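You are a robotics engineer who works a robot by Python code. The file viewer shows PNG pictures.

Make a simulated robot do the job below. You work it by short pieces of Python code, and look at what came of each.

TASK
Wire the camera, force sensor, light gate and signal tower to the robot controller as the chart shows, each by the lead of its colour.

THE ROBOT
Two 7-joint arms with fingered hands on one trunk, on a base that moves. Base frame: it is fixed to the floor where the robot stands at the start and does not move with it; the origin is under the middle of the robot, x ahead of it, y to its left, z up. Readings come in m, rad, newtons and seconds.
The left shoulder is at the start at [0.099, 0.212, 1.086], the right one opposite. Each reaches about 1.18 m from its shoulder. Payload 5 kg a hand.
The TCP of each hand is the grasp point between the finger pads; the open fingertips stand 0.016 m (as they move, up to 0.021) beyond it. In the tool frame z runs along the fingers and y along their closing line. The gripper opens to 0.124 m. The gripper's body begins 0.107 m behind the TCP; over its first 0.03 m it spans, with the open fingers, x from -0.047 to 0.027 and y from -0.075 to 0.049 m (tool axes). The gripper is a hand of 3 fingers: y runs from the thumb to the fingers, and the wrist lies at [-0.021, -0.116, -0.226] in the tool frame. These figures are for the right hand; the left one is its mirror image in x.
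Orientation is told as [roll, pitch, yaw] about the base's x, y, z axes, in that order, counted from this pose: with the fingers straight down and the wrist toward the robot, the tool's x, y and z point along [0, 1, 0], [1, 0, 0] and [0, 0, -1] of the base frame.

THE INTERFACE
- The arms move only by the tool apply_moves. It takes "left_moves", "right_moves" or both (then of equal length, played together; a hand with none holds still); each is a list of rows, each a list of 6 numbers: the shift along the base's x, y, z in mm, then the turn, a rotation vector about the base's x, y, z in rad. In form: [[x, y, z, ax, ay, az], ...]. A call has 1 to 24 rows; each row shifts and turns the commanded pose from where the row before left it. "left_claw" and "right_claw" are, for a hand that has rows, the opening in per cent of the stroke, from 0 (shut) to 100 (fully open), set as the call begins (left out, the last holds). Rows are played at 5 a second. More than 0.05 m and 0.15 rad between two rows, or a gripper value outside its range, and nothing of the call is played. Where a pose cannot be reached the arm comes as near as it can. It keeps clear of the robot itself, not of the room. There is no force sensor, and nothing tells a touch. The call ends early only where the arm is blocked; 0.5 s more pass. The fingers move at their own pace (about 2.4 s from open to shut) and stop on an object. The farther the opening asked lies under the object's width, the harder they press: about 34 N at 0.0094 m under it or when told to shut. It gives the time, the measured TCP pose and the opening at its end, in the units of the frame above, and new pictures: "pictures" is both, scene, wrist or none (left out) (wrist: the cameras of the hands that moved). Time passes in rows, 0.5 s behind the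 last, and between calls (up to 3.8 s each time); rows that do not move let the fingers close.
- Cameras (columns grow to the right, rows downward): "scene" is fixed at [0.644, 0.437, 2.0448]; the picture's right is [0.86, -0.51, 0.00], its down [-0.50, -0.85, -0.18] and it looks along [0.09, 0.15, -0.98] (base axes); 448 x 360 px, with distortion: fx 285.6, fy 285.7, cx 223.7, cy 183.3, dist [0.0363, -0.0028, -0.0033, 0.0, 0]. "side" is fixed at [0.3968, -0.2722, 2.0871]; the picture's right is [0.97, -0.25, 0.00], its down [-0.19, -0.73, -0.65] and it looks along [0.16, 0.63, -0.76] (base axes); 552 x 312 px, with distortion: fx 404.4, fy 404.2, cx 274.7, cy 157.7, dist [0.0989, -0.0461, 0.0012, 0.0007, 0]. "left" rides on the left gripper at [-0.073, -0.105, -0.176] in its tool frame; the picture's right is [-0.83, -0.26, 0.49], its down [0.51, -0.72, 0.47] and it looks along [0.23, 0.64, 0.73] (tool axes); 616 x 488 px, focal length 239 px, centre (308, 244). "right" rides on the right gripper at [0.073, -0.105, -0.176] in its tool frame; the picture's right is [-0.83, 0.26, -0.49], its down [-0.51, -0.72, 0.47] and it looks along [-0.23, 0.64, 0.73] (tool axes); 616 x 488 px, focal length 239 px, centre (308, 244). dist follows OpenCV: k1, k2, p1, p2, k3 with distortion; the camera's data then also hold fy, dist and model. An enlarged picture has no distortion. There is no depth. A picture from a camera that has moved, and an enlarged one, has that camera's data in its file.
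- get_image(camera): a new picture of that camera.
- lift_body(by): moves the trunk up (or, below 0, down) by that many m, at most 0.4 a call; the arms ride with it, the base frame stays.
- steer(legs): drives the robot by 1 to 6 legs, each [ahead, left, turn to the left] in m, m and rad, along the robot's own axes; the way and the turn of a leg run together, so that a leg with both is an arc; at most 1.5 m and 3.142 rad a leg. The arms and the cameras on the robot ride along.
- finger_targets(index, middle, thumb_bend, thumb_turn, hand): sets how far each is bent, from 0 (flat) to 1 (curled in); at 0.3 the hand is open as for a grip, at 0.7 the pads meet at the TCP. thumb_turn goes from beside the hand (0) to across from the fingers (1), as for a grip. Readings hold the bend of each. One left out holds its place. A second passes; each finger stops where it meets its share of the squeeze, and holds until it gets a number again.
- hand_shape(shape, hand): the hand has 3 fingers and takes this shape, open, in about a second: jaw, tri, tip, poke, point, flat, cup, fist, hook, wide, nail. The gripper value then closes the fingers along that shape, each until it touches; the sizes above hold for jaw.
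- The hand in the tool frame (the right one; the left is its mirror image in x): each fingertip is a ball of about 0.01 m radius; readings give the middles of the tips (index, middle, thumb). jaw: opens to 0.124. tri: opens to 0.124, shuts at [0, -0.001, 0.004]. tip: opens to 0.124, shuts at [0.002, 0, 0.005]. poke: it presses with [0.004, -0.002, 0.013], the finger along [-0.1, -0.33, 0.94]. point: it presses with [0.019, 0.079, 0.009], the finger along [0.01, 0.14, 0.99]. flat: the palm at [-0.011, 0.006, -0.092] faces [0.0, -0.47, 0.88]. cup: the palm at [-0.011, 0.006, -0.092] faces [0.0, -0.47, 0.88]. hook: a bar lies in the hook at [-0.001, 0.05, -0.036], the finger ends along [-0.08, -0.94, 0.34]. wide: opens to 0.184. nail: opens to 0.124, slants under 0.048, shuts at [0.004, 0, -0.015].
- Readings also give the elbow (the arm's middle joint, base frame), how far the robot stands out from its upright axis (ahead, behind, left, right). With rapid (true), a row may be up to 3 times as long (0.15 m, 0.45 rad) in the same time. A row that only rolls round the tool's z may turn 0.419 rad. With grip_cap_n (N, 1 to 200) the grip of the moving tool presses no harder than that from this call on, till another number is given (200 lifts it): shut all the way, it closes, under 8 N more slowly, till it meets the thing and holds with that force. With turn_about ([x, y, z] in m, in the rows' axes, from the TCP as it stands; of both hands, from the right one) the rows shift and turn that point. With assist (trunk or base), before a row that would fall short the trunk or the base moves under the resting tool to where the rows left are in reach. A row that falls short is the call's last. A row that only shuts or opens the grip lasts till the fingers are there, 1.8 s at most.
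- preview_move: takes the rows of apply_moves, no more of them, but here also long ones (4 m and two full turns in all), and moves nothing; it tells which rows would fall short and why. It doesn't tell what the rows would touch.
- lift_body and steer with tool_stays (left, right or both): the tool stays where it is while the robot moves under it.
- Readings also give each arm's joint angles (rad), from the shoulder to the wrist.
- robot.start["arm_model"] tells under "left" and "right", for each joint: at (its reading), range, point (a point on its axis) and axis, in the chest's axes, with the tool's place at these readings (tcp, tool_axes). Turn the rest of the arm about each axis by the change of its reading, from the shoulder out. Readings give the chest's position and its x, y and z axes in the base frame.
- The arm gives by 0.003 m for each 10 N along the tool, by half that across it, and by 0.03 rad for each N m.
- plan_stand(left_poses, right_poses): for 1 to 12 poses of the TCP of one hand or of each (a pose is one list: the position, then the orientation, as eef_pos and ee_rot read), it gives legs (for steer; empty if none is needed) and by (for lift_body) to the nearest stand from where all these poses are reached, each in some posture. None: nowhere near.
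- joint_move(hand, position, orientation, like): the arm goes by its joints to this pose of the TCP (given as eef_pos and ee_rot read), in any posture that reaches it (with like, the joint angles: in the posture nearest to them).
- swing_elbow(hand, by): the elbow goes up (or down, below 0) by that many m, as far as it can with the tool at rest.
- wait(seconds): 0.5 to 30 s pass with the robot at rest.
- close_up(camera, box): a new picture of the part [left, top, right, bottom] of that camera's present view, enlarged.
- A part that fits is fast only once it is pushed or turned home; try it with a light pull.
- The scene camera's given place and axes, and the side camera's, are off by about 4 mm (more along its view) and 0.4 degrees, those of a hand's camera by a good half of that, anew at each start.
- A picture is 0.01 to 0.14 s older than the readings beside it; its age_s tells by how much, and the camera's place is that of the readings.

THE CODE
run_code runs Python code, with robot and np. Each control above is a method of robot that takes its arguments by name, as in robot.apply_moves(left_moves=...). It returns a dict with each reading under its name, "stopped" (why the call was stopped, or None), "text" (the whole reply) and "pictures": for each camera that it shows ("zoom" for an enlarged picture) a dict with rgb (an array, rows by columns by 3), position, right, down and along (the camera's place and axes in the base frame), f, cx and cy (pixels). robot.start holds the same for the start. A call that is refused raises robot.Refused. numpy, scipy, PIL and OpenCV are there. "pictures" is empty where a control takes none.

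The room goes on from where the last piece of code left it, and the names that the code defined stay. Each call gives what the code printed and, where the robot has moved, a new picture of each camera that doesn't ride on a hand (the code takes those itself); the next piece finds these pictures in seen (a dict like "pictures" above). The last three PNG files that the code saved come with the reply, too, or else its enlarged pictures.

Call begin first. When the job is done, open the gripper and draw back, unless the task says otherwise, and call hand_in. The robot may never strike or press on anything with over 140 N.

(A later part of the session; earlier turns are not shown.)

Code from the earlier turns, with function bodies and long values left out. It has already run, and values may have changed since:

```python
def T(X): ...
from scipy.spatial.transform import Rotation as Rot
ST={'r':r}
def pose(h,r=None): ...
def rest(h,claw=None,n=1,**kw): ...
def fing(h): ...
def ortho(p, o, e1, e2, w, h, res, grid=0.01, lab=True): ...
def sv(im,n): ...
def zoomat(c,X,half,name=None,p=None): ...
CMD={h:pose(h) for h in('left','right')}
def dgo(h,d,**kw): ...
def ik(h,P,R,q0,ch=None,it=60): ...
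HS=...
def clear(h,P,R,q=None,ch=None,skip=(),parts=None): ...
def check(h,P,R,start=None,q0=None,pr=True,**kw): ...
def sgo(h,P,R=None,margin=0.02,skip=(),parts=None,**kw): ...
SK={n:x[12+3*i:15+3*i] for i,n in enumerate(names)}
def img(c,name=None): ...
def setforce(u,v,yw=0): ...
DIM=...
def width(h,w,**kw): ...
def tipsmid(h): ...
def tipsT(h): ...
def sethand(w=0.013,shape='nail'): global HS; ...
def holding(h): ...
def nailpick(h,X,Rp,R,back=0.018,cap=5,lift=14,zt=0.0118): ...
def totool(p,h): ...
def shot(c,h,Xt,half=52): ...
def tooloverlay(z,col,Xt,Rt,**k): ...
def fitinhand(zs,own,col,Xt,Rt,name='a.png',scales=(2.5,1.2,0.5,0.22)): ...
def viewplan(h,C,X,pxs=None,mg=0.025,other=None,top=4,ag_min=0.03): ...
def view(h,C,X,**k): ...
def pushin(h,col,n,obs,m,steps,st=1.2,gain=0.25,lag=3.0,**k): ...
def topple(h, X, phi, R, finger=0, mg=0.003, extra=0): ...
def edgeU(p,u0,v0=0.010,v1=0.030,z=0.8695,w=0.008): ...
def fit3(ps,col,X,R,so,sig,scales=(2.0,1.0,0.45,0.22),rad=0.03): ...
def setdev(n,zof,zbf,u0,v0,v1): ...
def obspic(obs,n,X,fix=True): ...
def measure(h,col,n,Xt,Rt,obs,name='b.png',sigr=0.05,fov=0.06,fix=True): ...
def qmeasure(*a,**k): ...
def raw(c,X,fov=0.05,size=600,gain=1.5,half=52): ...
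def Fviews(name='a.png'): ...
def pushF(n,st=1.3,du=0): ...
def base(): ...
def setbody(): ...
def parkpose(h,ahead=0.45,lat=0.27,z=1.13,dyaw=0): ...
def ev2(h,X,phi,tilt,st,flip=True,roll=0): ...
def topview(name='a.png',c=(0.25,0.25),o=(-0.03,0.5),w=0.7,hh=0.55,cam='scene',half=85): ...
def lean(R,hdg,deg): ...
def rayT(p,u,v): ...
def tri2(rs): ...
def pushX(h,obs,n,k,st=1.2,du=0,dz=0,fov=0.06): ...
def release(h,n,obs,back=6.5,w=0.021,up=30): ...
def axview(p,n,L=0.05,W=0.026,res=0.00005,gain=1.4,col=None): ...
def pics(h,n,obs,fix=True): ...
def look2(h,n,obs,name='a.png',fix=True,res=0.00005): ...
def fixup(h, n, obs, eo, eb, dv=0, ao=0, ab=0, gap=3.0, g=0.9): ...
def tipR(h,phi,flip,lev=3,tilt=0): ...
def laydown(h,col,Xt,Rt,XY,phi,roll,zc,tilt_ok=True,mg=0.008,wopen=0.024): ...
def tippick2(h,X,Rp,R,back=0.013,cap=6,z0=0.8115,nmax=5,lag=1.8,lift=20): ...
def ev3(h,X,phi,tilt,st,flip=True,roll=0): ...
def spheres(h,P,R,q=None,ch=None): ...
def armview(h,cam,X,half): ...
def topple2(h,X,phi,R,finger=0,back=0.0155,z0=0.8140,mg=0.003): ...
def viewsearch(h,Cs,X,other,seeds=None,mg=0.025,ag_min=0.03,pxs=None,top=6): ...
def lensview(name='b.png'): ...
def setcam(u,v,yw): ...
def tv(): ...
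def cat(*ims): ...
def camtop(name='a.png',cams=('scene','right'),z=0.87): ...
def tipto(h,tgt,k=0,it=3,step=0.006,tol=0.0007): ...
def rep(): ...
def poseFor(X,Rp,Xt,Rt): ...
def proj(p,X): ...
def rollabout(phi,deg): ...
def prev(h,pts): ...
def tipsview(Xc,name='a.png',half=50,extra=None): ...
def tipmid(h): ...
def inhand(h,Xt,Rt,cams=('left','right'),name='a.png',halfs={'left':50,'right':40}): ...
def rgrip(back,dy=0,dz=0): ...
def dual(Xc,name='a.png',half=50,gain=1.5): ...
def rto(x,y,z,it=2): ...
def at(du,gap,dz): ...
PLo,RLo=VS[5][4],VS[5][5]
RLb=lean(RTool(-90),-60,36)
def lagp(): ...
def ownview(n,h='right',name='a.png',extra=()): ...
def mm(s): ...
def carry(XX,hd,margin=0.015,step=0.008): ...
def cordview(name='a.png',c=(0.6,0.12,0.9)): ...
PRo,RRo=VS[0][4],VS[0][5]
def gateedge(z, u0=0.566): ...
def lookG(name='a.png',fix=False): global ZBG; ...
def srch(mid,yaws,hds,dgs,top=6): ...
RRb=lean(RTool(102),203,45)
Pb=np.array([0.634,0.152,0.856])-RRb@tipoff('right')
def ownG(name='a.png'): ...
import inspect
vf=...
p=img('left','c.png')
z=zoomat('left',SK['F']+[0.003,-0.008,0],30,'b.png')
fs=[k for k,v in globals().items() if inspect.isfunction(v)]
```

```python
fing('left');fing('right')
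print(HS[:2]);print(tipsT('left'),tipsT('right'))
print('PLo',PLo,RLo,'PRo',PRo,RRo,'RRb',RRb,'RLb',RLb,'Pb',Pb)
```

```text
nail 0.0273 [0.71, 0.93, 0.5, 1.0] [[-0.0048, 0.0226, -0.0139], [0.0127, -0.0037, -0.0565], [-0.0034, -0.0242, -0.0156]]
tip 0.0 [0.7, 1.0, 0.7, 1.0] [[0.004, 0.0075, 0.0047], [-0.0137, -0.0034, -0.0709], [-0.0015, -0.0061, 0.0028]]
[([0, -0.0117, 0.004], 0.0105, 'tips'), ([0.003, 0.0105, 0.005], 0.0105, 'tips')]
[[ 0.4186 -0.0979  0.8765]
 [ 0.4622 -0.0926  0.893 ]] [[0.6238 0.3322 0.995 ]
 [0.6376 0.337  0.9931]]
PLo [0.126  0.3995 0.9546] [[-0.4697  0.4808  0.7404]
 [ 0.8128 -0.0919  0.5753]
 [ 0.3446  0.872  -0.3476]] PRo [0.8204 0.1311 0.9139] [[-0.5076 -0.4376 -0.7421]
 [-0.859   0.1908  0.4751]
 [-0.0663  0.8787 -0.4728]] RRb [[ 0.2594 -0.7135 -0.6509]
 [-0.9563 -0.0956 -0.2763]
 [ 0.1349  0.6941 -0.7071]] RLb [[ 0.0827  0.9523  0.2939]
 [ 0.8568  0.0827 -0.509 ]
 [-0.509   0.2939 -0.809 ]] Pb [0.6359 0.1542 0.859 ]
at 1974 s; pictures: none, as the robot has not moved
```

```python
h='left'
ZF0=zoomat('left',SK['F']+[0.003,-0.008,0],30);PF0=(CMD[h][0].copy(),CMD[h][1].copy())
ZF0b=zoomat('left',SK['F']+[0.0,0.02,0.02],80)
dgo(h,[0,-10,70],quiet=True)
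robot.hand_shape(shape='tip',hand='left');width(h,0.027);fing(h);sethand(0.027,'tip')
RF=np.array([[0.0731,-0.9972,-0.0129],[-0.9844,-0.0743,0.1596],[-0.1601,0.001,-0.9871]]);RF=Rot.from_matrix(RF).as_matrix()
f=np.array(ST['r'][h+'_fingertips']);d=RF@(f[0]-f[2]);print('closing dir',d/np.linalg.norm(d))
XF=np.array([0.4485,-0.011,0.8455])
PF=XF-RF@tipsmid(h)
print(check(h,PF+[0,0,0.06],RF))
print(check(h,PF,RF,start=(PF+[0,0,0.06],RF),skip=('pF',)))
print(clear(h,PF,RF,skip=('pF','force','table')))
```

```text
tip 0.0236 [0.66, 0.94, 0.63, 1.0] [[-0.0029, 0.0175, 0.0039], [0.0143, -0.0054, -0.0587], [-0.0005, -0.0184, 0.0021]]
closing dir [-0.9993 -0.0005 -0.0376]
check left (0.0274, 'force', 'tips') ikerr 0.0000 arms (0.188, 'cam', 'idx4') q [ 1.43  0.68 -1.39  1.41  0.61 -1.34  1.74]
((0.0274, 'force', 'tips'), np.float64(3.3563369105981806e-05), array([ 1.4338,  0.6788, -1.385 ,  1.4099,  0.6068, -1.3426,  1.7398]), (0.188, 'cam', 'idx4'))
check left (0.0039, 'force', 'idx1') ikerr 0.0000 arms (0.178, 'cam', 'idx4') q [ 1.38  0.65 -1.41  1.34  0.56 -1.26  1.77]
((0.0039, 'force', 'idx1'), np.float64(1.2518040473363442e-05), array([ 1.379 ,  0.6461, -1.4106,  1.3364,  0.5631, -1.2646,  1.7704]), (0.178, 'cam', 'idx4'))
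(0.0329, 'disc', 'idx1')
at 1979 s; pictures: scene, side, 4492_zoom.png, 4494_zoom.png
```

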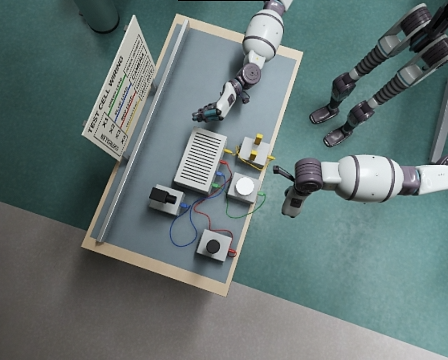

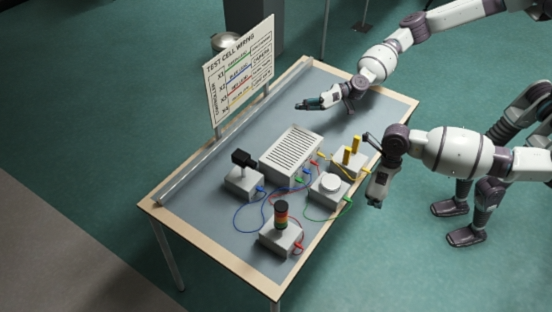

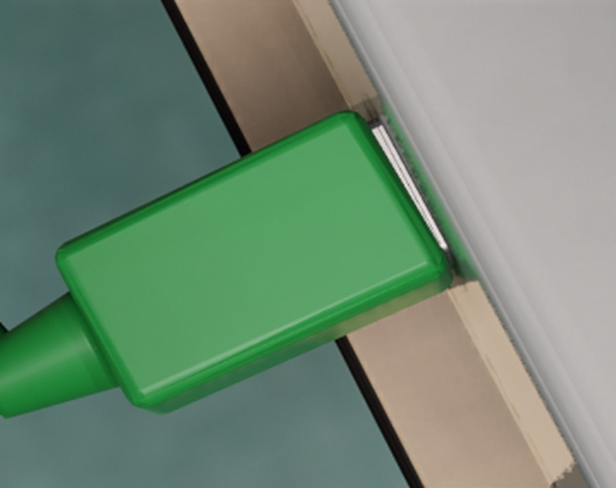

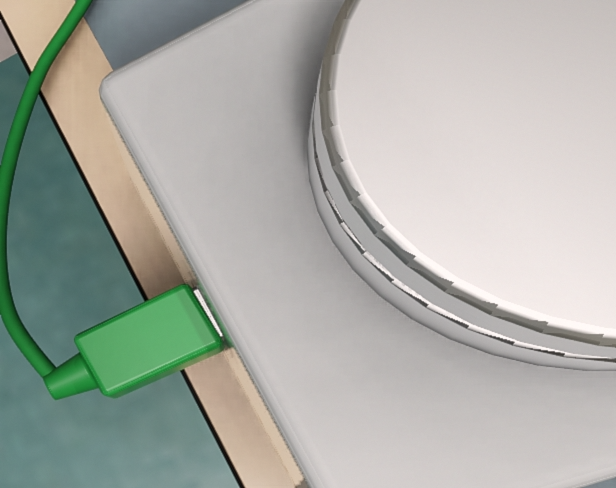

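```python
width(h,0.030);rest(h,None,3);fing(h);sethand(0.030,'tip')
PF=XF-RF@tipsmid(h)
sgo(h,PF+[0,0,0.06],RF,margin=0.015)
qF=check(h,PF,RF,skip=('pF',))[2]
vt=viewsearch('right',[[u,v,z] for u in (0.76,0.82,0.88) for v in (-0.008,) for z in (0.90,0.93)],SK['F'],spheres('left',PF,RF,qF),mg=0.04,ag_min=0.05,top=4)
z=zoomat('left',SK['F']+[0.0,-0.01,0.02],90,'a.png')
```

```text
tip 0.0283 [0.59, 0.93, 0.61, 1.0] [[-0.0023, 0.0246, 0.0051], [0.0131, -0.0038, -0.0573], [0.0005, -0.0259, 0.0037]]
left at [ 0.4482 -0.011   0.9094] err mm [ 0.3  1.7 -0.3] rot deg [ 0.04 -0.4   0.04] w 0.0283 q [ 1.44  0.68 -1.39  1.41  0.62 -1.34  1.74]
check left (0.0034, 'force', 'idx1') ikerr 0.0000 arms (0.178, 'cam', 'idx4') q [ 1.39  0.65 -1.42  1.34  0.57 -1.27  1.77]
1.06 [ 0.82  -0.008  0.93 ] (90, 90) 0 [0.682 0.14  1.009] [ 0.99  0.54 -1.2   1.76 -0.95 -0.83  0.83] (0.0612, 'post2', 'idx2') (0.092, 'idx2', 'cam')
1.06 [ 0.82  -0.008  0.93 ] (90, 90) -20 [0.671 0.095 1.05 ] [ 1.03  0.53 -1.27  1.78 -1.16 -0.78  0.71] (0.0751, 'post2', 'thumb1') (0.062, 'idx2', 'cam')
1.05 [ 0.82  -0.008  0.9  ] (90, 90) -20 [0.681 0.094 1.032] [ 0.96  0.52 -1.24  1.74 -1.36 -0.8   0.86] (0.0645, 'post2', 'tips') (0.072, 'idx2', 'fore')
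1.05 [ 0.88  -0.008  0.9  ] (90, 90) 20 [0.757 0.168 0.937] [ 0.81  0.62 -1.07  1.81 -0.96 -0.83  1.14] (0.0792, 'table', 'cam') (0.186, 'idx4', 'fore')
at 1982 s; pictures: scene, side, a.png
```

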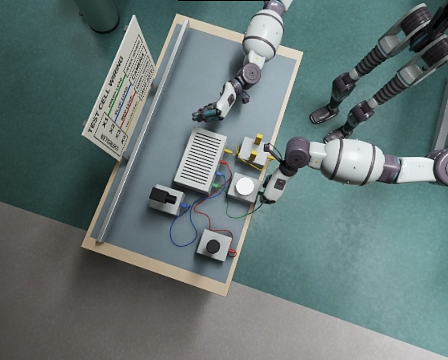

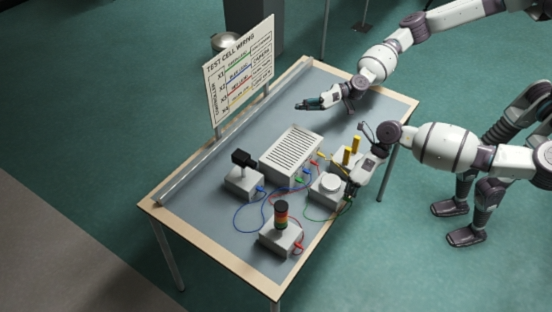

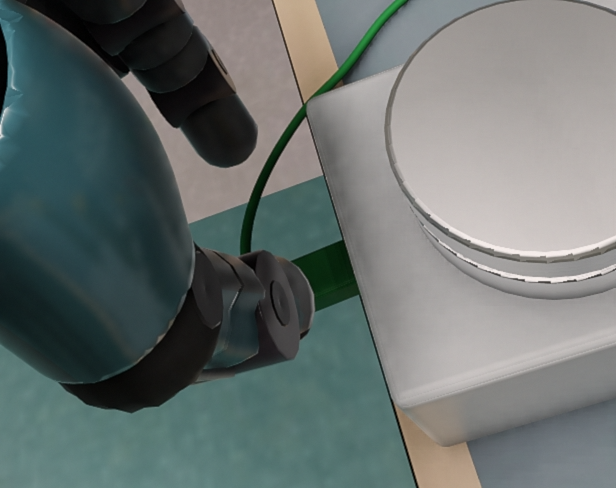

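```python
v=vt[3]
Pm_=np.array([0.75,0.24,1.02])
print(check('right',v[4]+[0,0.03,0.08],v[5])[0])
sgo('right',v[4]+[0,0.03,0.08],v[5],margin=0.04,quiet=True)
sgo('right',v[4],v[5],margin=0.04,quiet=True)
p=img('right');print(T(p['position']))
zR0=zoomat('right',SK['F']+[0,-0.008,0],32)
sv(np.vstack([axview(zR0,'F',gain=1.6),axview(zoomat('right',SK['G']+[0,-0.008,0],32),'G',gain=1.6)]),'a.png')
sv(raw('right',SK['F']+[0,-0.005,0.02],fov=0.16,size=700),'b.png')
```

```text
check right (0.0873, 'ctl', 'tips') ikerr 0.0000 arms (0.174, 'idx4', 'cam') q [ 0.91  0.69 -1.06  1.9  -0.76 -0.84  1.03]
(0.0873, 'ctl', 'tips')
[ 0.8823 -0.0083  0.895 ]
at 1985 s; pictures: scene, side, a.png, b.png
```

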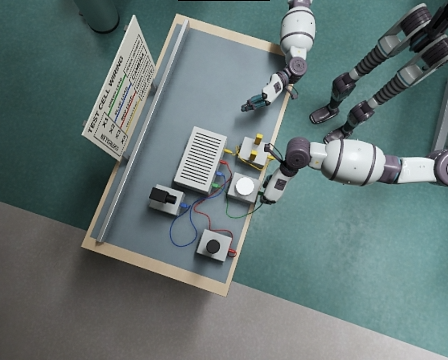

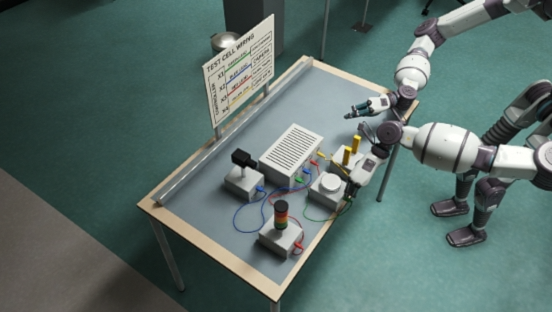

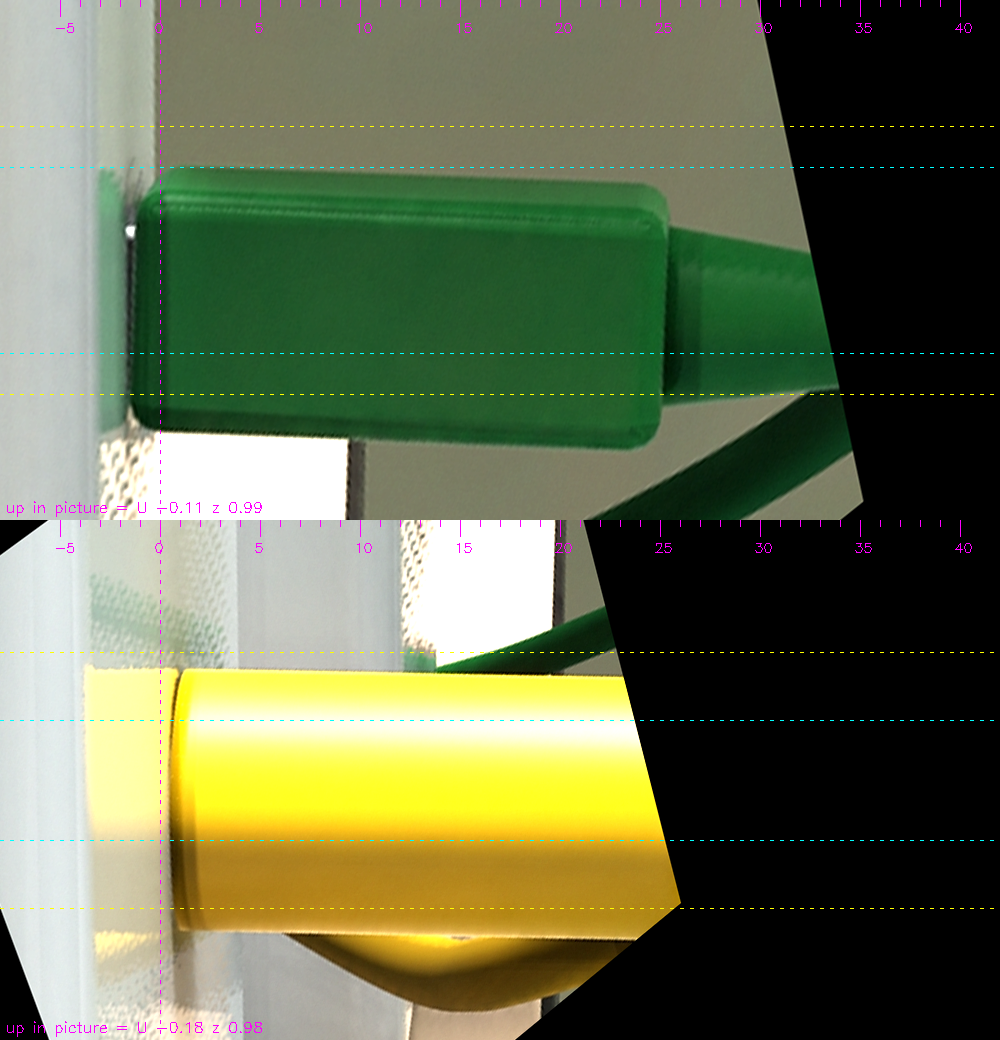

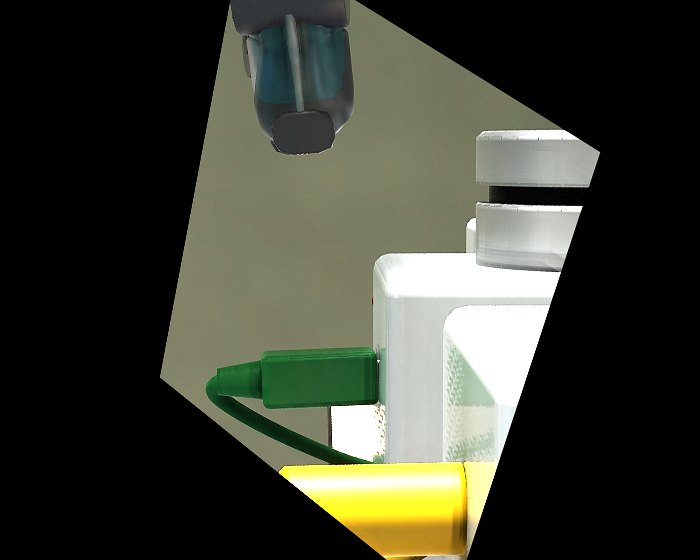

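```python
dgo(h,[0,-0.5,-35],step=0.01,quiet=True)
dgo(h,[0,0,-25],step=0.005)
print(tipsT(h))
sv(cat(raw('right',SK['F']+[0,-0.01,0.005],fov=0.07,size=500),np.clip(zoomat('left',SK['F']+[0.0,-0.012,0.0],45)['rgb']*1.7,0,255).astype(np.uint8)),'a.png')
```

```text
left at [ 0.4472 -0.0117  0.8501] err mm [-0.8  1.4  0.4] rot deg [ 0.26 -0.21 -0.02] w 0.0283 q [ 1.38  0.65 -1.41  1.34  0.57 -1.26  1.77]
[[ 0.4225 -0.0104  0.8454]
 [ 0.4731 -0.0097  0.8464]]
at 1988 s; pictures: scene, side, a.png
```

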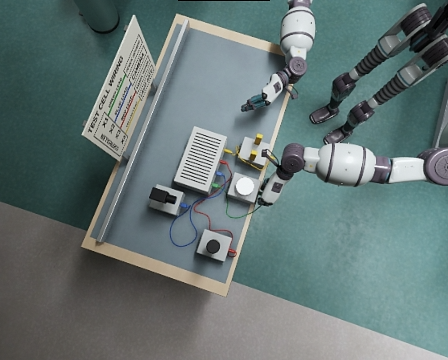

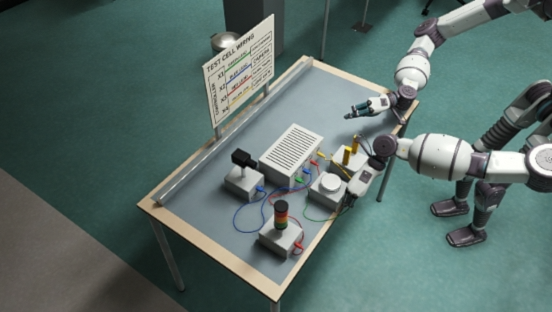

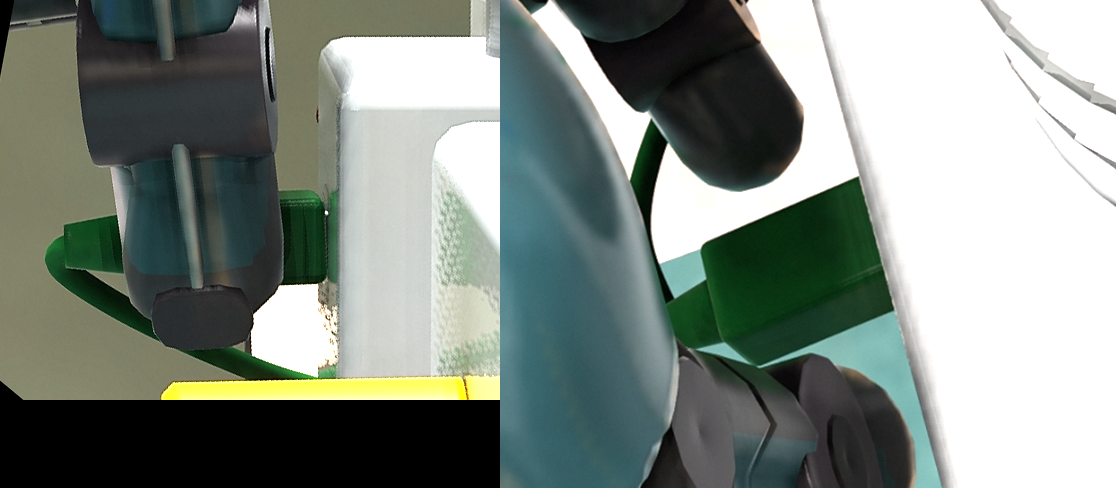

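```python
dgo(h,[0.8,0,0.5],step=0.002,quiet=True)
rest(h,0,1,grip_cap_n=8);rest(h,None,4);fing(h);print(tipsT(h))
def jF():
    z=zoomat('right',SK['F']+[0,-0.004,0],32)
    return axview(z,'F',L=0.022,W=0.022,res=0.00006,gain=1.6)
ims=[jF()]
for j in range(3):
    dgo(h,[0,-1.5,0],step=0.002,quiet=True)
    print(j,((pose(h)[0]-CMD[h][0])*1000).round(1),tipsT(h).round(4).tolist())
    ims.append(jF())
sv(np.vstack([cat(*ims[:2]),cat(*ims[2:])]),'a.png')
```

```text
tip 0.0104 [0.66, 1.0, 0.66, 1.0] [[-0.0036, 0.0138, 0.0054], [0.0138, -0.0038, -0.07], [0.0001, -0.0167, 0.0038]]
[[ 0.4335 -0.0082  0.8451]
 [ 0.4642 -0.0098  0.8462]]
0 [-0.3  1.8 -1. ] [[0.4344, -0.0095, 0.8444], [0.4651, -0.0111, 0.8455]]
1 [-0.2  2.6 -1.3] [[0.4345, -0.0101, 0.8441], [0.4641, -0.0102, 0.8459]]
2 [-0.3  2.8 -1.1] [[0.4344, -0.0114, 0.8443], [0.4656, -0.0117, 0.8464]]
at 1992 s; pictures: scene, side, a.png
```

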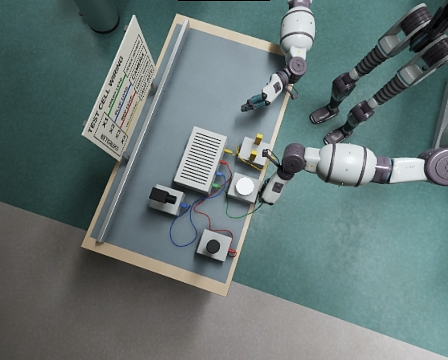

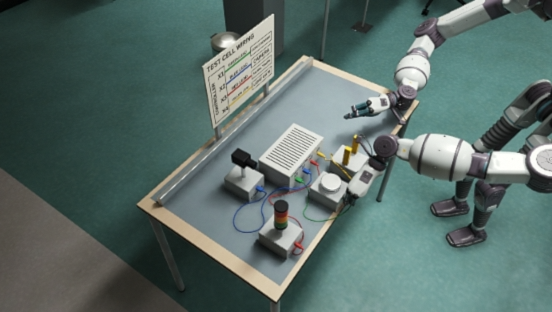

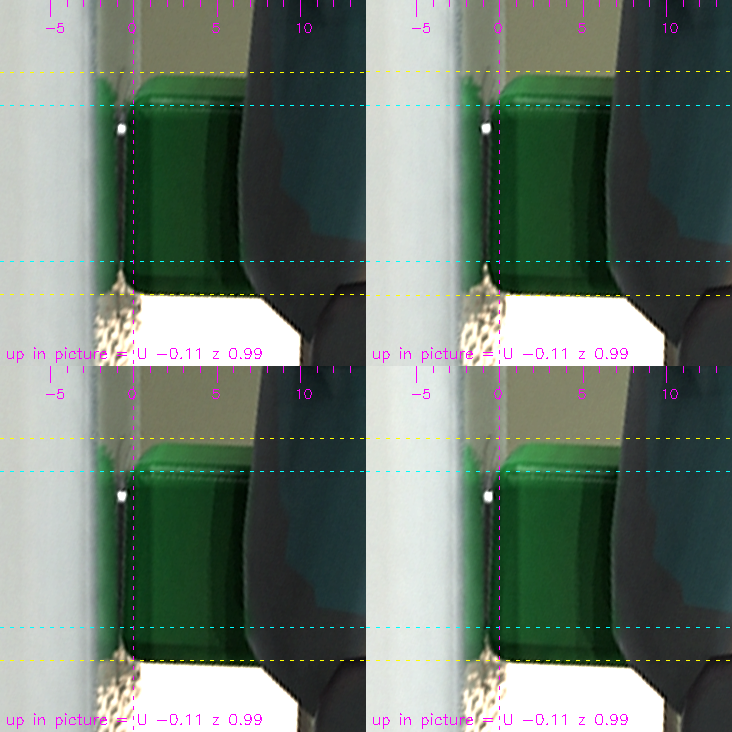

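```python
ims=[]
for j in range(4):
    dgo(h,[0,-1.2,0],step=0.002,quiet=True)
    print(j,((pose(h)[0]-CMD[h][0])*1000).round(1),tipsT(h).round(4).tolist())
    ims.append(jF())
sv(np.vstack([cat(*ims[:2]),cat(*ims[2:])]),'a.png')
```

```text
0 [-1.3  2.6 -1.9] [[0.4334, -0.0128, 0.8435], [0.4643, -0.0129, 0.8453]]
1 [ 0.9  2.4 -1.5] [[0.4356, -0.0142, 0.8439], [0.4665, -0.0135, 0.8447]]
2 [ 0.5  2.5 -0.7] [[0.4352, -0.0153, 0.8447], [0.4661, -0.0145, 0.8455]]
3 [-0.2  2.9 -0.9] [[0.4345, -0.0161, 0.8445], [0.4654, -0.0154, 0.8453]]
at 1994 s; pictures: scene, side, a.png
```

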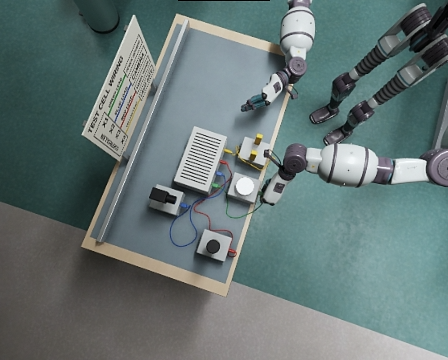

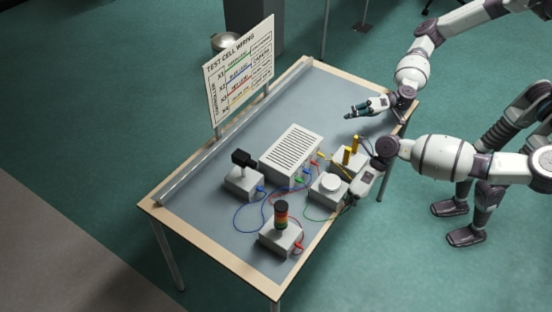

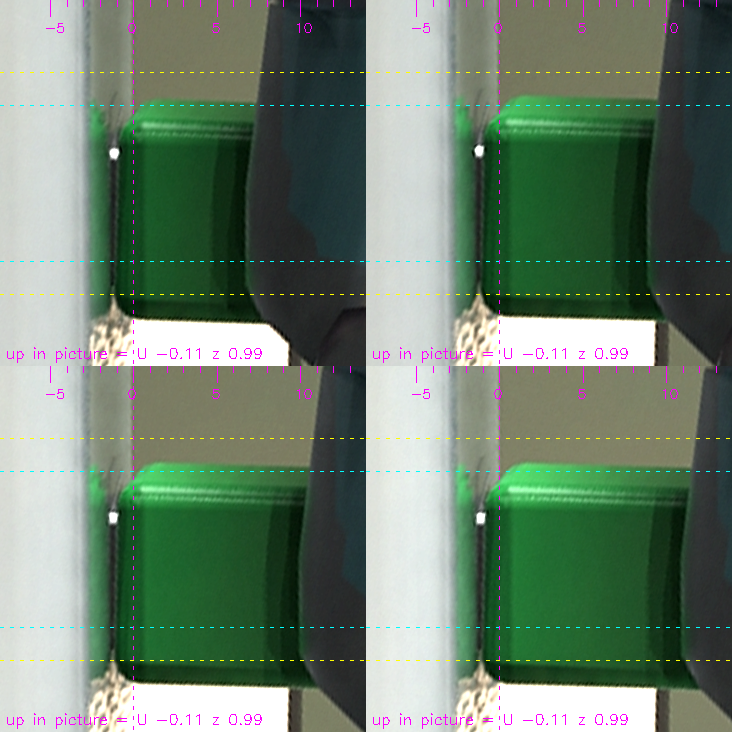

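```python
dgo(h,[0,1.5,0],step=0.002,quiet=True)
width(h,0.026);rest(h,None,2)
dgo(h,[0,5.5,0.5],step=0.003,quiet=True)
rest(h,0,1,grip_cap_n=15);rest(h,None,3);fing(h);print(tipsT(h))
ims=[jF()]
for j in range(5):
    dgo(h,[0,1.2,0],step=0.002,quiet=True)
    print(j,((pose(h)[0]-CMD[h][0])*1000).round(1),tipsT(h).round(4).tolist())
    ims.append(jF())
sv(np.vstack([cat(*ims[:3]),cat(*ims[3:])]),'a.png')
```

```text
tip 0.0096 [0.66, 0.99, 0.67, 1.0] [[-0.0028, 0.0145, 0.0047], [0.0121, -0.0047, -0.068], [0.0003, -0.0154, 0.0028]]
[[ 0.4341 -0.0125  0.8448]
 [ 0.4642 -0.0136  0.8463]]
0 [-0.6 -1.4 -1.3] [[0.4335, -0.0132, 0.8452], [0.4628, -0.0156, 0.8461]]
1 [-1.8 -1.  -1.7] [[0.4319, -0.011, 0.8451], [0.4616, -0.0139, 0.8456]]
2 [-1.7 -2.  -1.7] [[0.432, -0.0109, 0.8451], [0.4618, -0.0138, 0.8456]]
3 [-1.6 -3.  -1.6] [[0.4321, -0.0107, 0.8451], [0.4608, -0.013, 0.8461]]
4 [-1.2 -4.2 -0.4] [[0.4325, -0.0107, 0.8463], [0.4618, -0.0146, 0.8471]]
at 2002 s; pictures: scene, side, a.png
```

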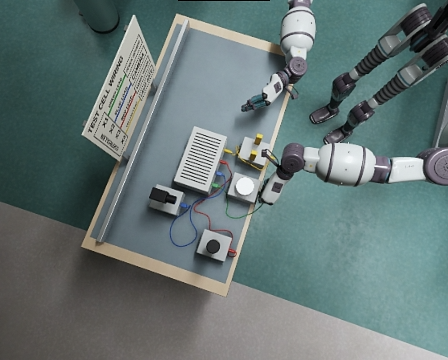

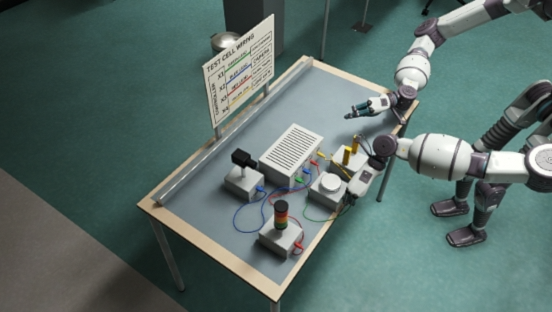

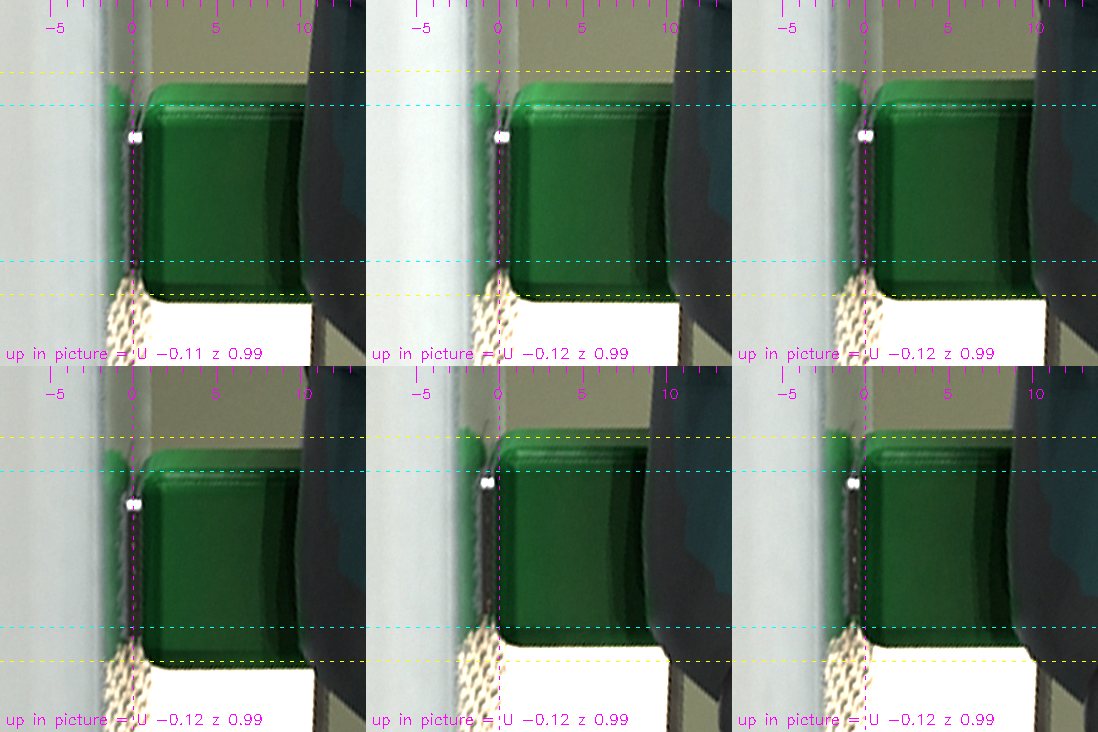

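```python
ims=[]
for j in range(3):
    dgo(h,[0.6,0.2,0],step=0.002,quiet=True)
    print(j,((pose(h)[0]-CMD[h][0])*1000).round(1),tipsT(h).round(4).tolist())
    ims.append(jF())
sv(cat(*ims),'a.png')
```

```text
0 [-1.8 -4.4 -0.4] [[0.4325, -0.0107, 0.8463], [0.4618, -0.0146, 0.8471]]
1 [-2.  -4.2 -1.5] [[0.4329, -0.0104, 0.8453], [0.4614, -0.0123, 0.8464]]
2 [-2.5 -4.4 -1.4] [[0.433, -0.0104, 0.8454], [0.4615, -0.0123, 0.8465]]
at 2003 s; pictures: scene, side, a.png
```

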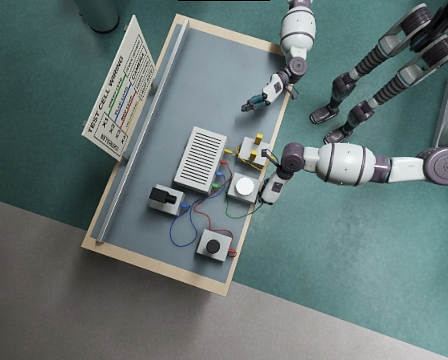

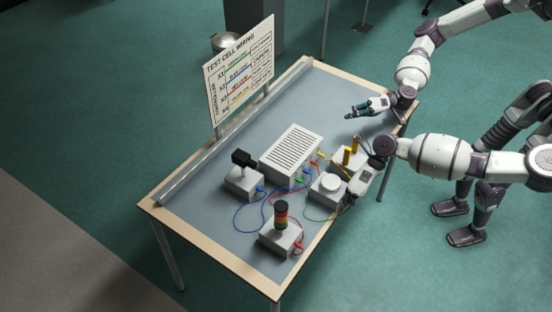

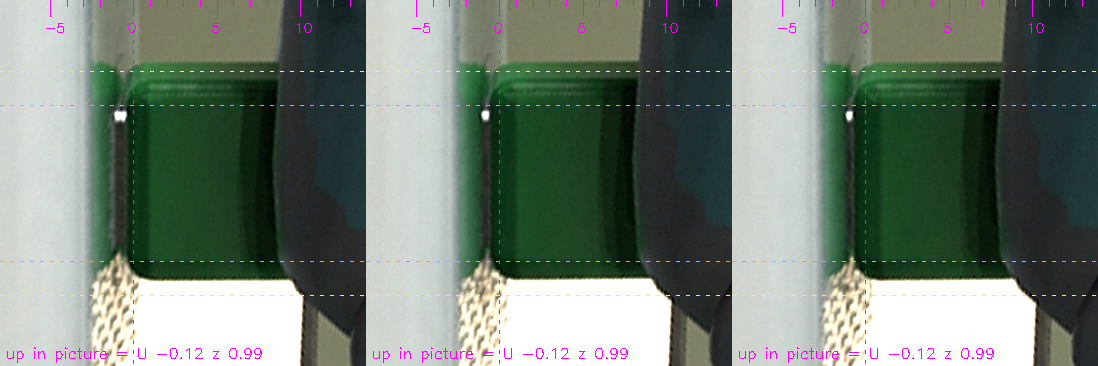

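```python
ims=[]
for j in range(3):
    dgo(h,[0.2,0.9,0],step=0.002,quiet=True)
    print(j,((pose(h)[0]-CMD[h][0])*1000).round(1),tipsT(h).round(4).tolist())
    ims.append(jF())
sv(cat(*ims),'a.png')
```

```text
0 [-0.8 -4.7 -1.5] [[0.4349, -0.0098, 0.8453], [0.4634, -0.0117, 0.8464]]
1 [-2.3 -4.6 -0.8] [[0.4333, -0.0096, 0.8445], [0.462, -0.0107, 0.8471]]
2 [-1.4 -4.4 -0.9] [[0.4345, -0.0086, 0.8444], [0.4631, -0.0097, 0.8469]]
at 2005 s; pictures: scene, side, a.png
```

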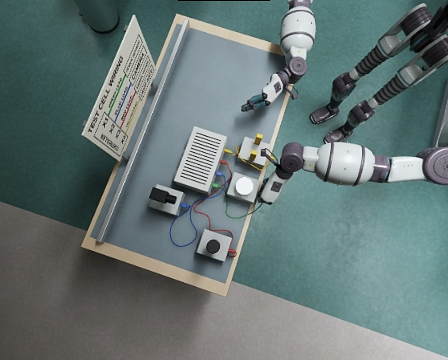

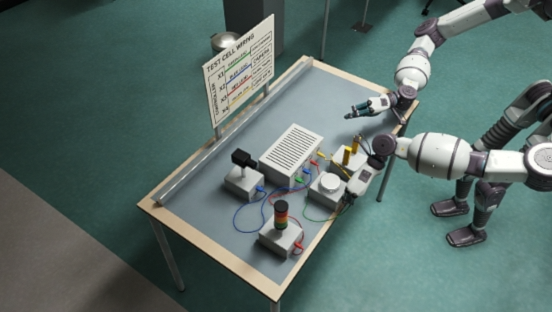

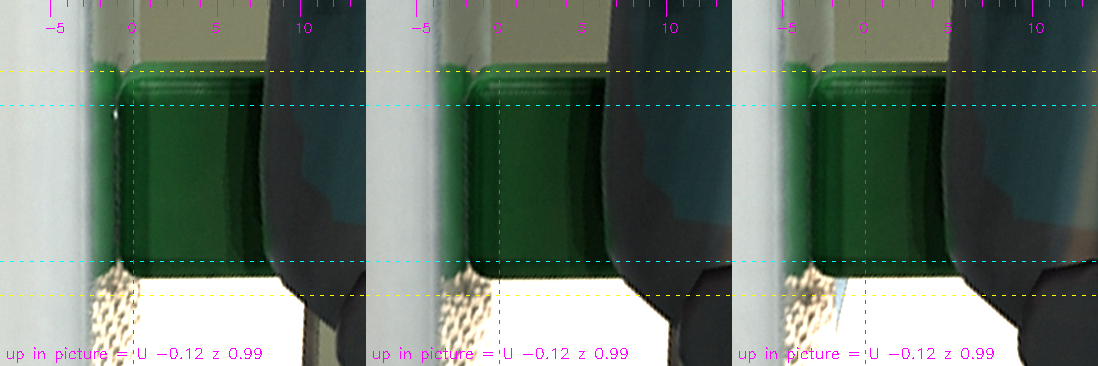

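```python
ims=[]
dgo(h,[-0.8,-3.5,0],step=0.002,quiet=True);print(((pose(h)[0]-CMD[h][0])*1000).round(1));ims.append(jF())
width(h,0.028);rest(h,None,3);ims.append(jF())
dgo(h,[0,-2,20],step=0.005,quiet=True);dgo(h,[0,-6,45],step=0.012,quiet=True);ims.append(jF())
sv(cat(*ims),'a.png')
setforce(0.447,0.0675);SK['F']=SK['F']+[0,0.0024,0]
sgo(h,PF0[0]+[0,0,0.06],PF0[1],quiet=True);sgo(h,PF0[0],PF0[1],quiet=True)
z=zoomat('left',SK['F']+[0.003,-0.008,0],30)
sv(axview(z,'F',L=0.045,W=0.03,res=0.00005),'b.png')
```

```text
[-2.3 -1.6 -1.7]
at 2013 s; pictures: scene, side, a.png, b.png
```

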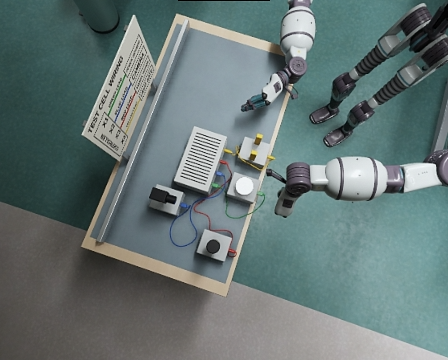

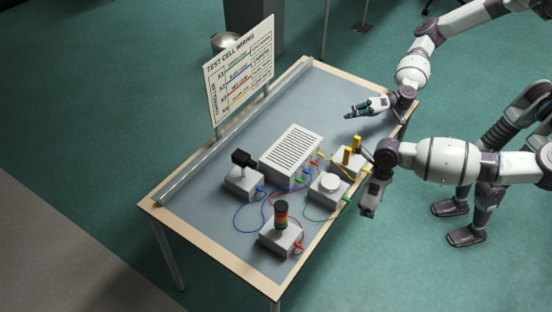

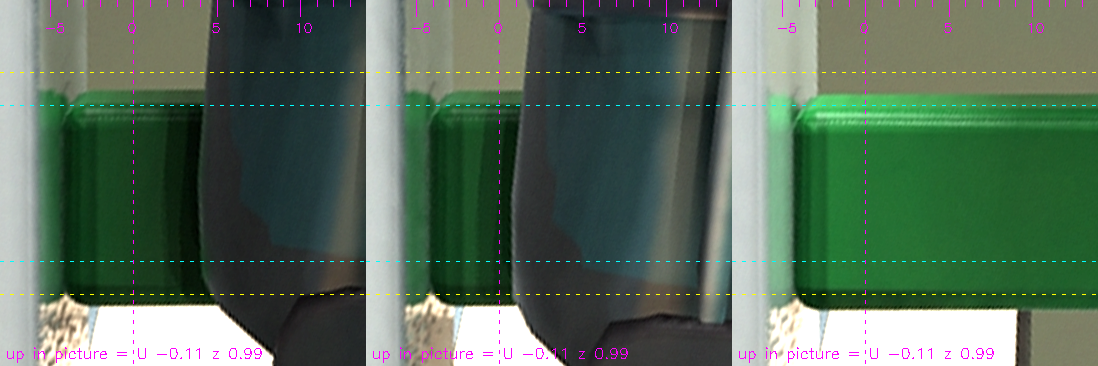

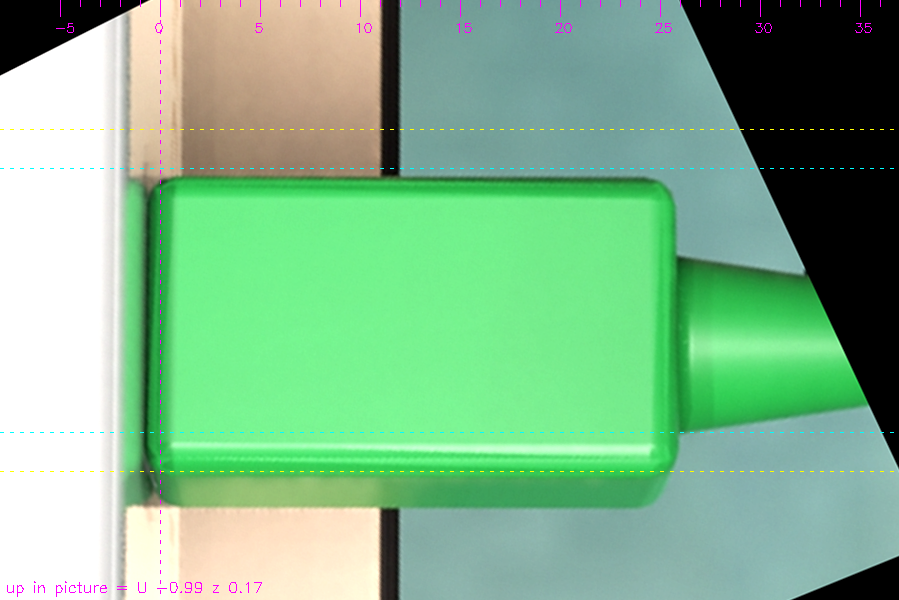

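```python
sethand(0.026,'tip')
X4g=np.array([0.583,0.1997-0.0025-0.0165,0.845])
for tl in (9,14,18,22,26):
    R=Rot.from_euler('x',tl-9.2,degrees=True).as_matrix()@RF
    P=X4g-R@np.array([-0.001,-0.0007,0.0044])
    q,e=ik('left',P,R,np.array(ST['r']['left_joint angles']))
    print(tl,R[:,2].round(2),round(e,4),q.round(2),clear('left',P,R,q,skip=('pX4',)),clear('left',P,R,q,skip=('pX4','ctl')),clear('left',P,R,q,skip=('pX4','ctl','pX3')))
a=ortho(zoomat('scene',[0.58,0.14,0.84],38),[0.49,0.24,0.84],[1,0,0],[0,-1,0],0.2,0.2,0.0003,grid=0.02);sv(a,'a.png')
sv(raw('right',[0.58,0.15,0.84],fov=0.16,size=600),'b.png')
```

```text
9 [-0.01  0.16 -0.99] 0.0 [ 1.44  0.23 -1.47  1.04  0.55 -1.36  1.86] (0.0051, 'pX3', 'idx1') (0.0051, 'pX3', 'idx1') (0.0151, 'gate', 'mid')
14 [-0.01  0.24 -0.97] 0.0 [ 1.41  0.27 -1.45  1.11  0.51 -1.31  1.93] (0.0051, 'pX3', 'idx1') (0.0051, 'pX3', 'idx1') (0.012, 'gate', 'mid')
18 [-0.01  0.31 -0.95] 0.0 [ 1.39  0.3  -1.44  1.16  0.48 -1.27  1.99] (0.0051, 'pX3', 'idx1') (0.0051, 'pX3', 'idx1') (0.0096, 'gate', 'mid')
22 [-0.01  0.37 -0.93] 0.0 [ 1.37  0.33 -1.43  1.2   0.44 -1.23  2.04] (0.005, 'pX3', 'idx1') (0.005, 'pX3', 'idx1') (0.0067, 'gate', 'mid')
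26 [-0.01  0.44 -0.9 ] 0.0 [ 1.35  0.36 -1.41  1.24  0.39 -1.18  2.09] (-0.0019, 'post2', 'palm') (-0.0019, 'post2', 'palm') (-0.0019, 'post2', 'palm')
at 2013 s; pictures: a.png, b.png
```

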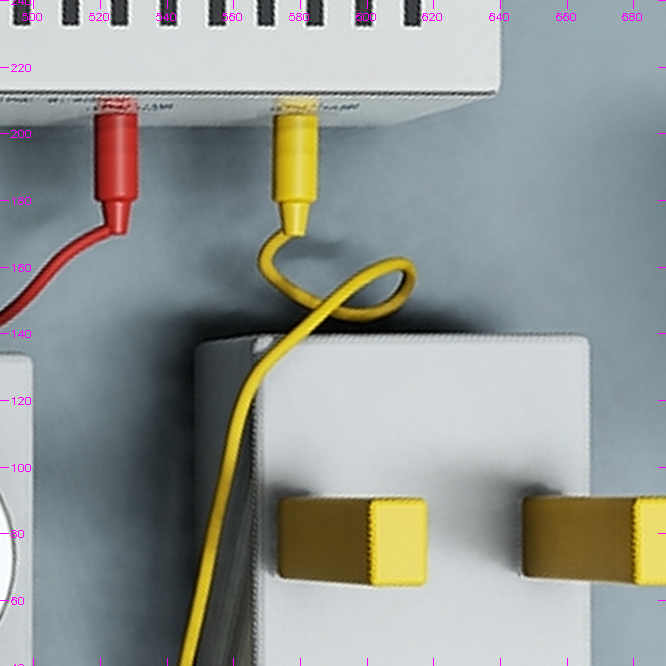

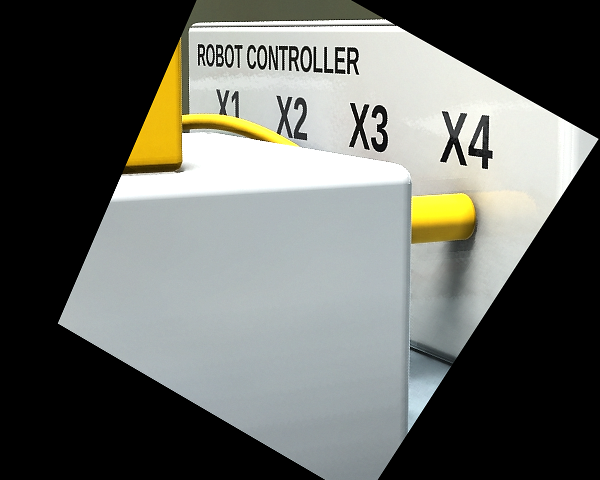

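```python
P4=X4g-RF@np.array([-0.001,-0.0007,0.0044])
q4,e=ik('left',P4,RF,np.array(ST['r']['left_joint angles']))
q4u,e=ik('left',P4+[0,0,0.16],RF,q4)
vt=viewsearch('right',[[u,v,z] for u in (0.82,0.88,0.94) for v in (0.178,) for z in (0.89,0.91)],SK['X4'],spheres('left',P4,RF,q4)+spheres('left',P4+[0,0,0.16],RF,q4u),mg=0.04,ag_min=0.05,top=5)
for v in vt: check('right',v[4],v[5])
```

```text
1.07 [0.94  0.178 0.91 ] (90, 90) 0 [0.821 0.357 0.941] [ 0.89  0.8  -1.01  1.62 -0.95 -0.58  1.36] (0.0886, 'table', 'cam') (0.12, 'idx4', 'cam')
1.07 [0.88  0.178 0.91 ] (90, 90) 0 [0.762 0.358 0.937] [ 0.97  0.69 -1.05  1.51 -0.87 -0.58  1.25] (0.0887, 'table', 'cam') (0.065, 'idx4', 'cam')
1.07 [0.94  0.178 0.91 ] (90, 90) -20 [0.809 0.329 0.996] [ 0.92  0.81 -1.07  1.67 -1.25 -0.63  1.32] (0.0872, 'table', 'cam') (0.086, 'idx2', 'cam')
1.06 [0.88  0.178 0.89 ] (90, 90) 0 [0.764 0.358 0.925] [ 0.93  0.67 -1.02  1.47 -1.04 -0.58  1.41] (0.0685, 'table', 'cam') (0.076, 'idx4', 'cam')
1.06 [0.94  0.178 0.89 ] (90, 90) 0 [0.823 0.357 0.928] [ 0.86  0.78 -1.    1.58 -1.1  -0.59  1.51] (0.0684, 'table', 'cam') (0.128, 'idx4', 'cam')
check right (0.0801, 'table', 'cam') ikerr 0.0000 arms (0.295, 'idx2', 'cam') q [ 0.89  0.8  -1.02  1.62 -0.95 -0.59  1.36]
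check right (0.0802, 'table', 'cam') ikerr 0.0000 arms (0.285, 'idx4', 'cam') q [ 0.97  0.69 -1.05  1.51 -0.87 -0.58  1.25]
check right (0.0795, 'table', 'cam') ikerr 0.0000 arms (0.292, 'idx2', 'cam') q [ 0.92  0.82 -1.07  1.67 -1.25 -0.63  1.32]
check right (0.0685, 'table', 'cam') ikerr 0.0000 arms (0.287, 'idx4', 'cam') q [ 0.93  0.67 -1.03  1.47 -1.04 -0.58  1.42]
check right (0.0684, 'table', 'cam') ikerr 0.0000 arms (0.296, 'idx2', 'cam') q [ 0.86  0.78 -1.    1.58 -1.1  -0.6   1.51]
at 2013 s; pictures: none, as the robot has not moved
```

```python
v=vt[0];sgo('right',v[4],v[5],margin=0.04,quiet=True)
sgo(h,CMD[h][0]+[0,0,0.16],CMD[h][1],quiet=True)
width(h,0.026);rest(h,None,3);fing(h)
P4=X4g-RF@tipsmid(h)
sgo(h,P4+[0,0,0.17],RF,margin=0.03,quiet=True)
sgo(h,P4+[0,0,0.07],RF,margin=0.004,step=0.02)
print(tipsT(h))
sv(cat(raw('right',SK['X4']+[0,-0.02,0.035],fov=0.14,size=600),np.clip(zoomat('left',SK['X4']+[0.0,-0.02,0.02],70)['rgb']*1.3,0,255).astype(np.uint8)),'a.png')
```

```text
tip 0.0272 [0.61, 0.93, 0.61, 1.0] [[-0.0016, 0.0215, 0.0053], [0.0132, -0.0044, -0.0559], [-0.0001, -0.0239, 0.0031]]
left at [0.5805 0.1765 0.9182] err mm [-1.4 -2.6 -0.8] rot deg [ 0.19 -0.04  0.15] w 0.0273 q [ 1.52  0.28 -1.47  1.16  0.61 -1.45  1.86]
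[[0.5589 0.1773 0.9132]
 [0.6043 0.1789 0.9152]]
at 2023 s; pictures: scene, side, a.png
```

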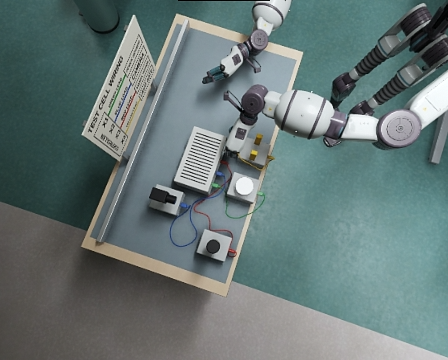

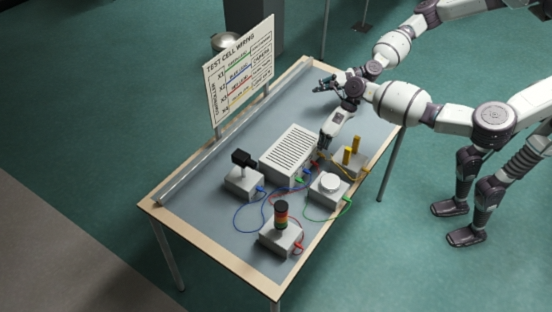

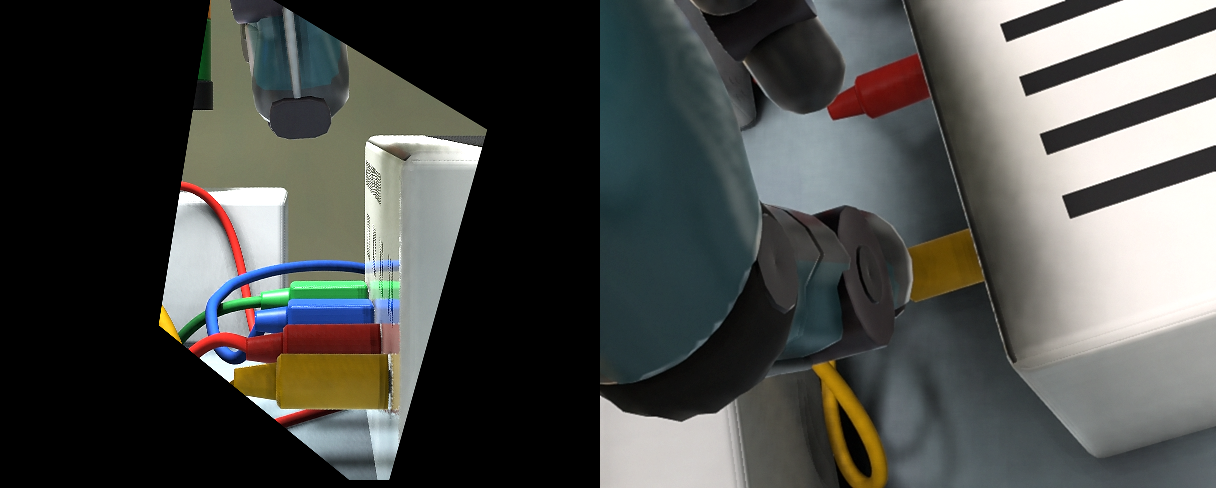

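```python
dgo(h,[1.2,3.5,-35],step=0.01,quiet=True);print(tipsT(h))
a=raw('right',SK['X4']+[0,-0.02,0.02],fov=0.10,size=500)
dgo(h,[0,0,-20],step=0.005,quiet=True);print(tipsT(h))
sv(cat(a,raw('right',SK['X4']+[0,-0.02,0.02],fov=0.10,size=500),np.clip(zoomat('left',SK['X4']+[0.0,-0.02,0.01],55)['rgb']*1.3,0,255).astype(np.uint8)),'a.png')
```

```text
[[0.5627 0.1822 0.8781]
 [0.6081 0.1838 0.8801]]
[[0.5608 0.184  0.8583]
 [0.6063 0.1857 0.8603]]
at 2026 s; pictures: scene, side, a.png
```

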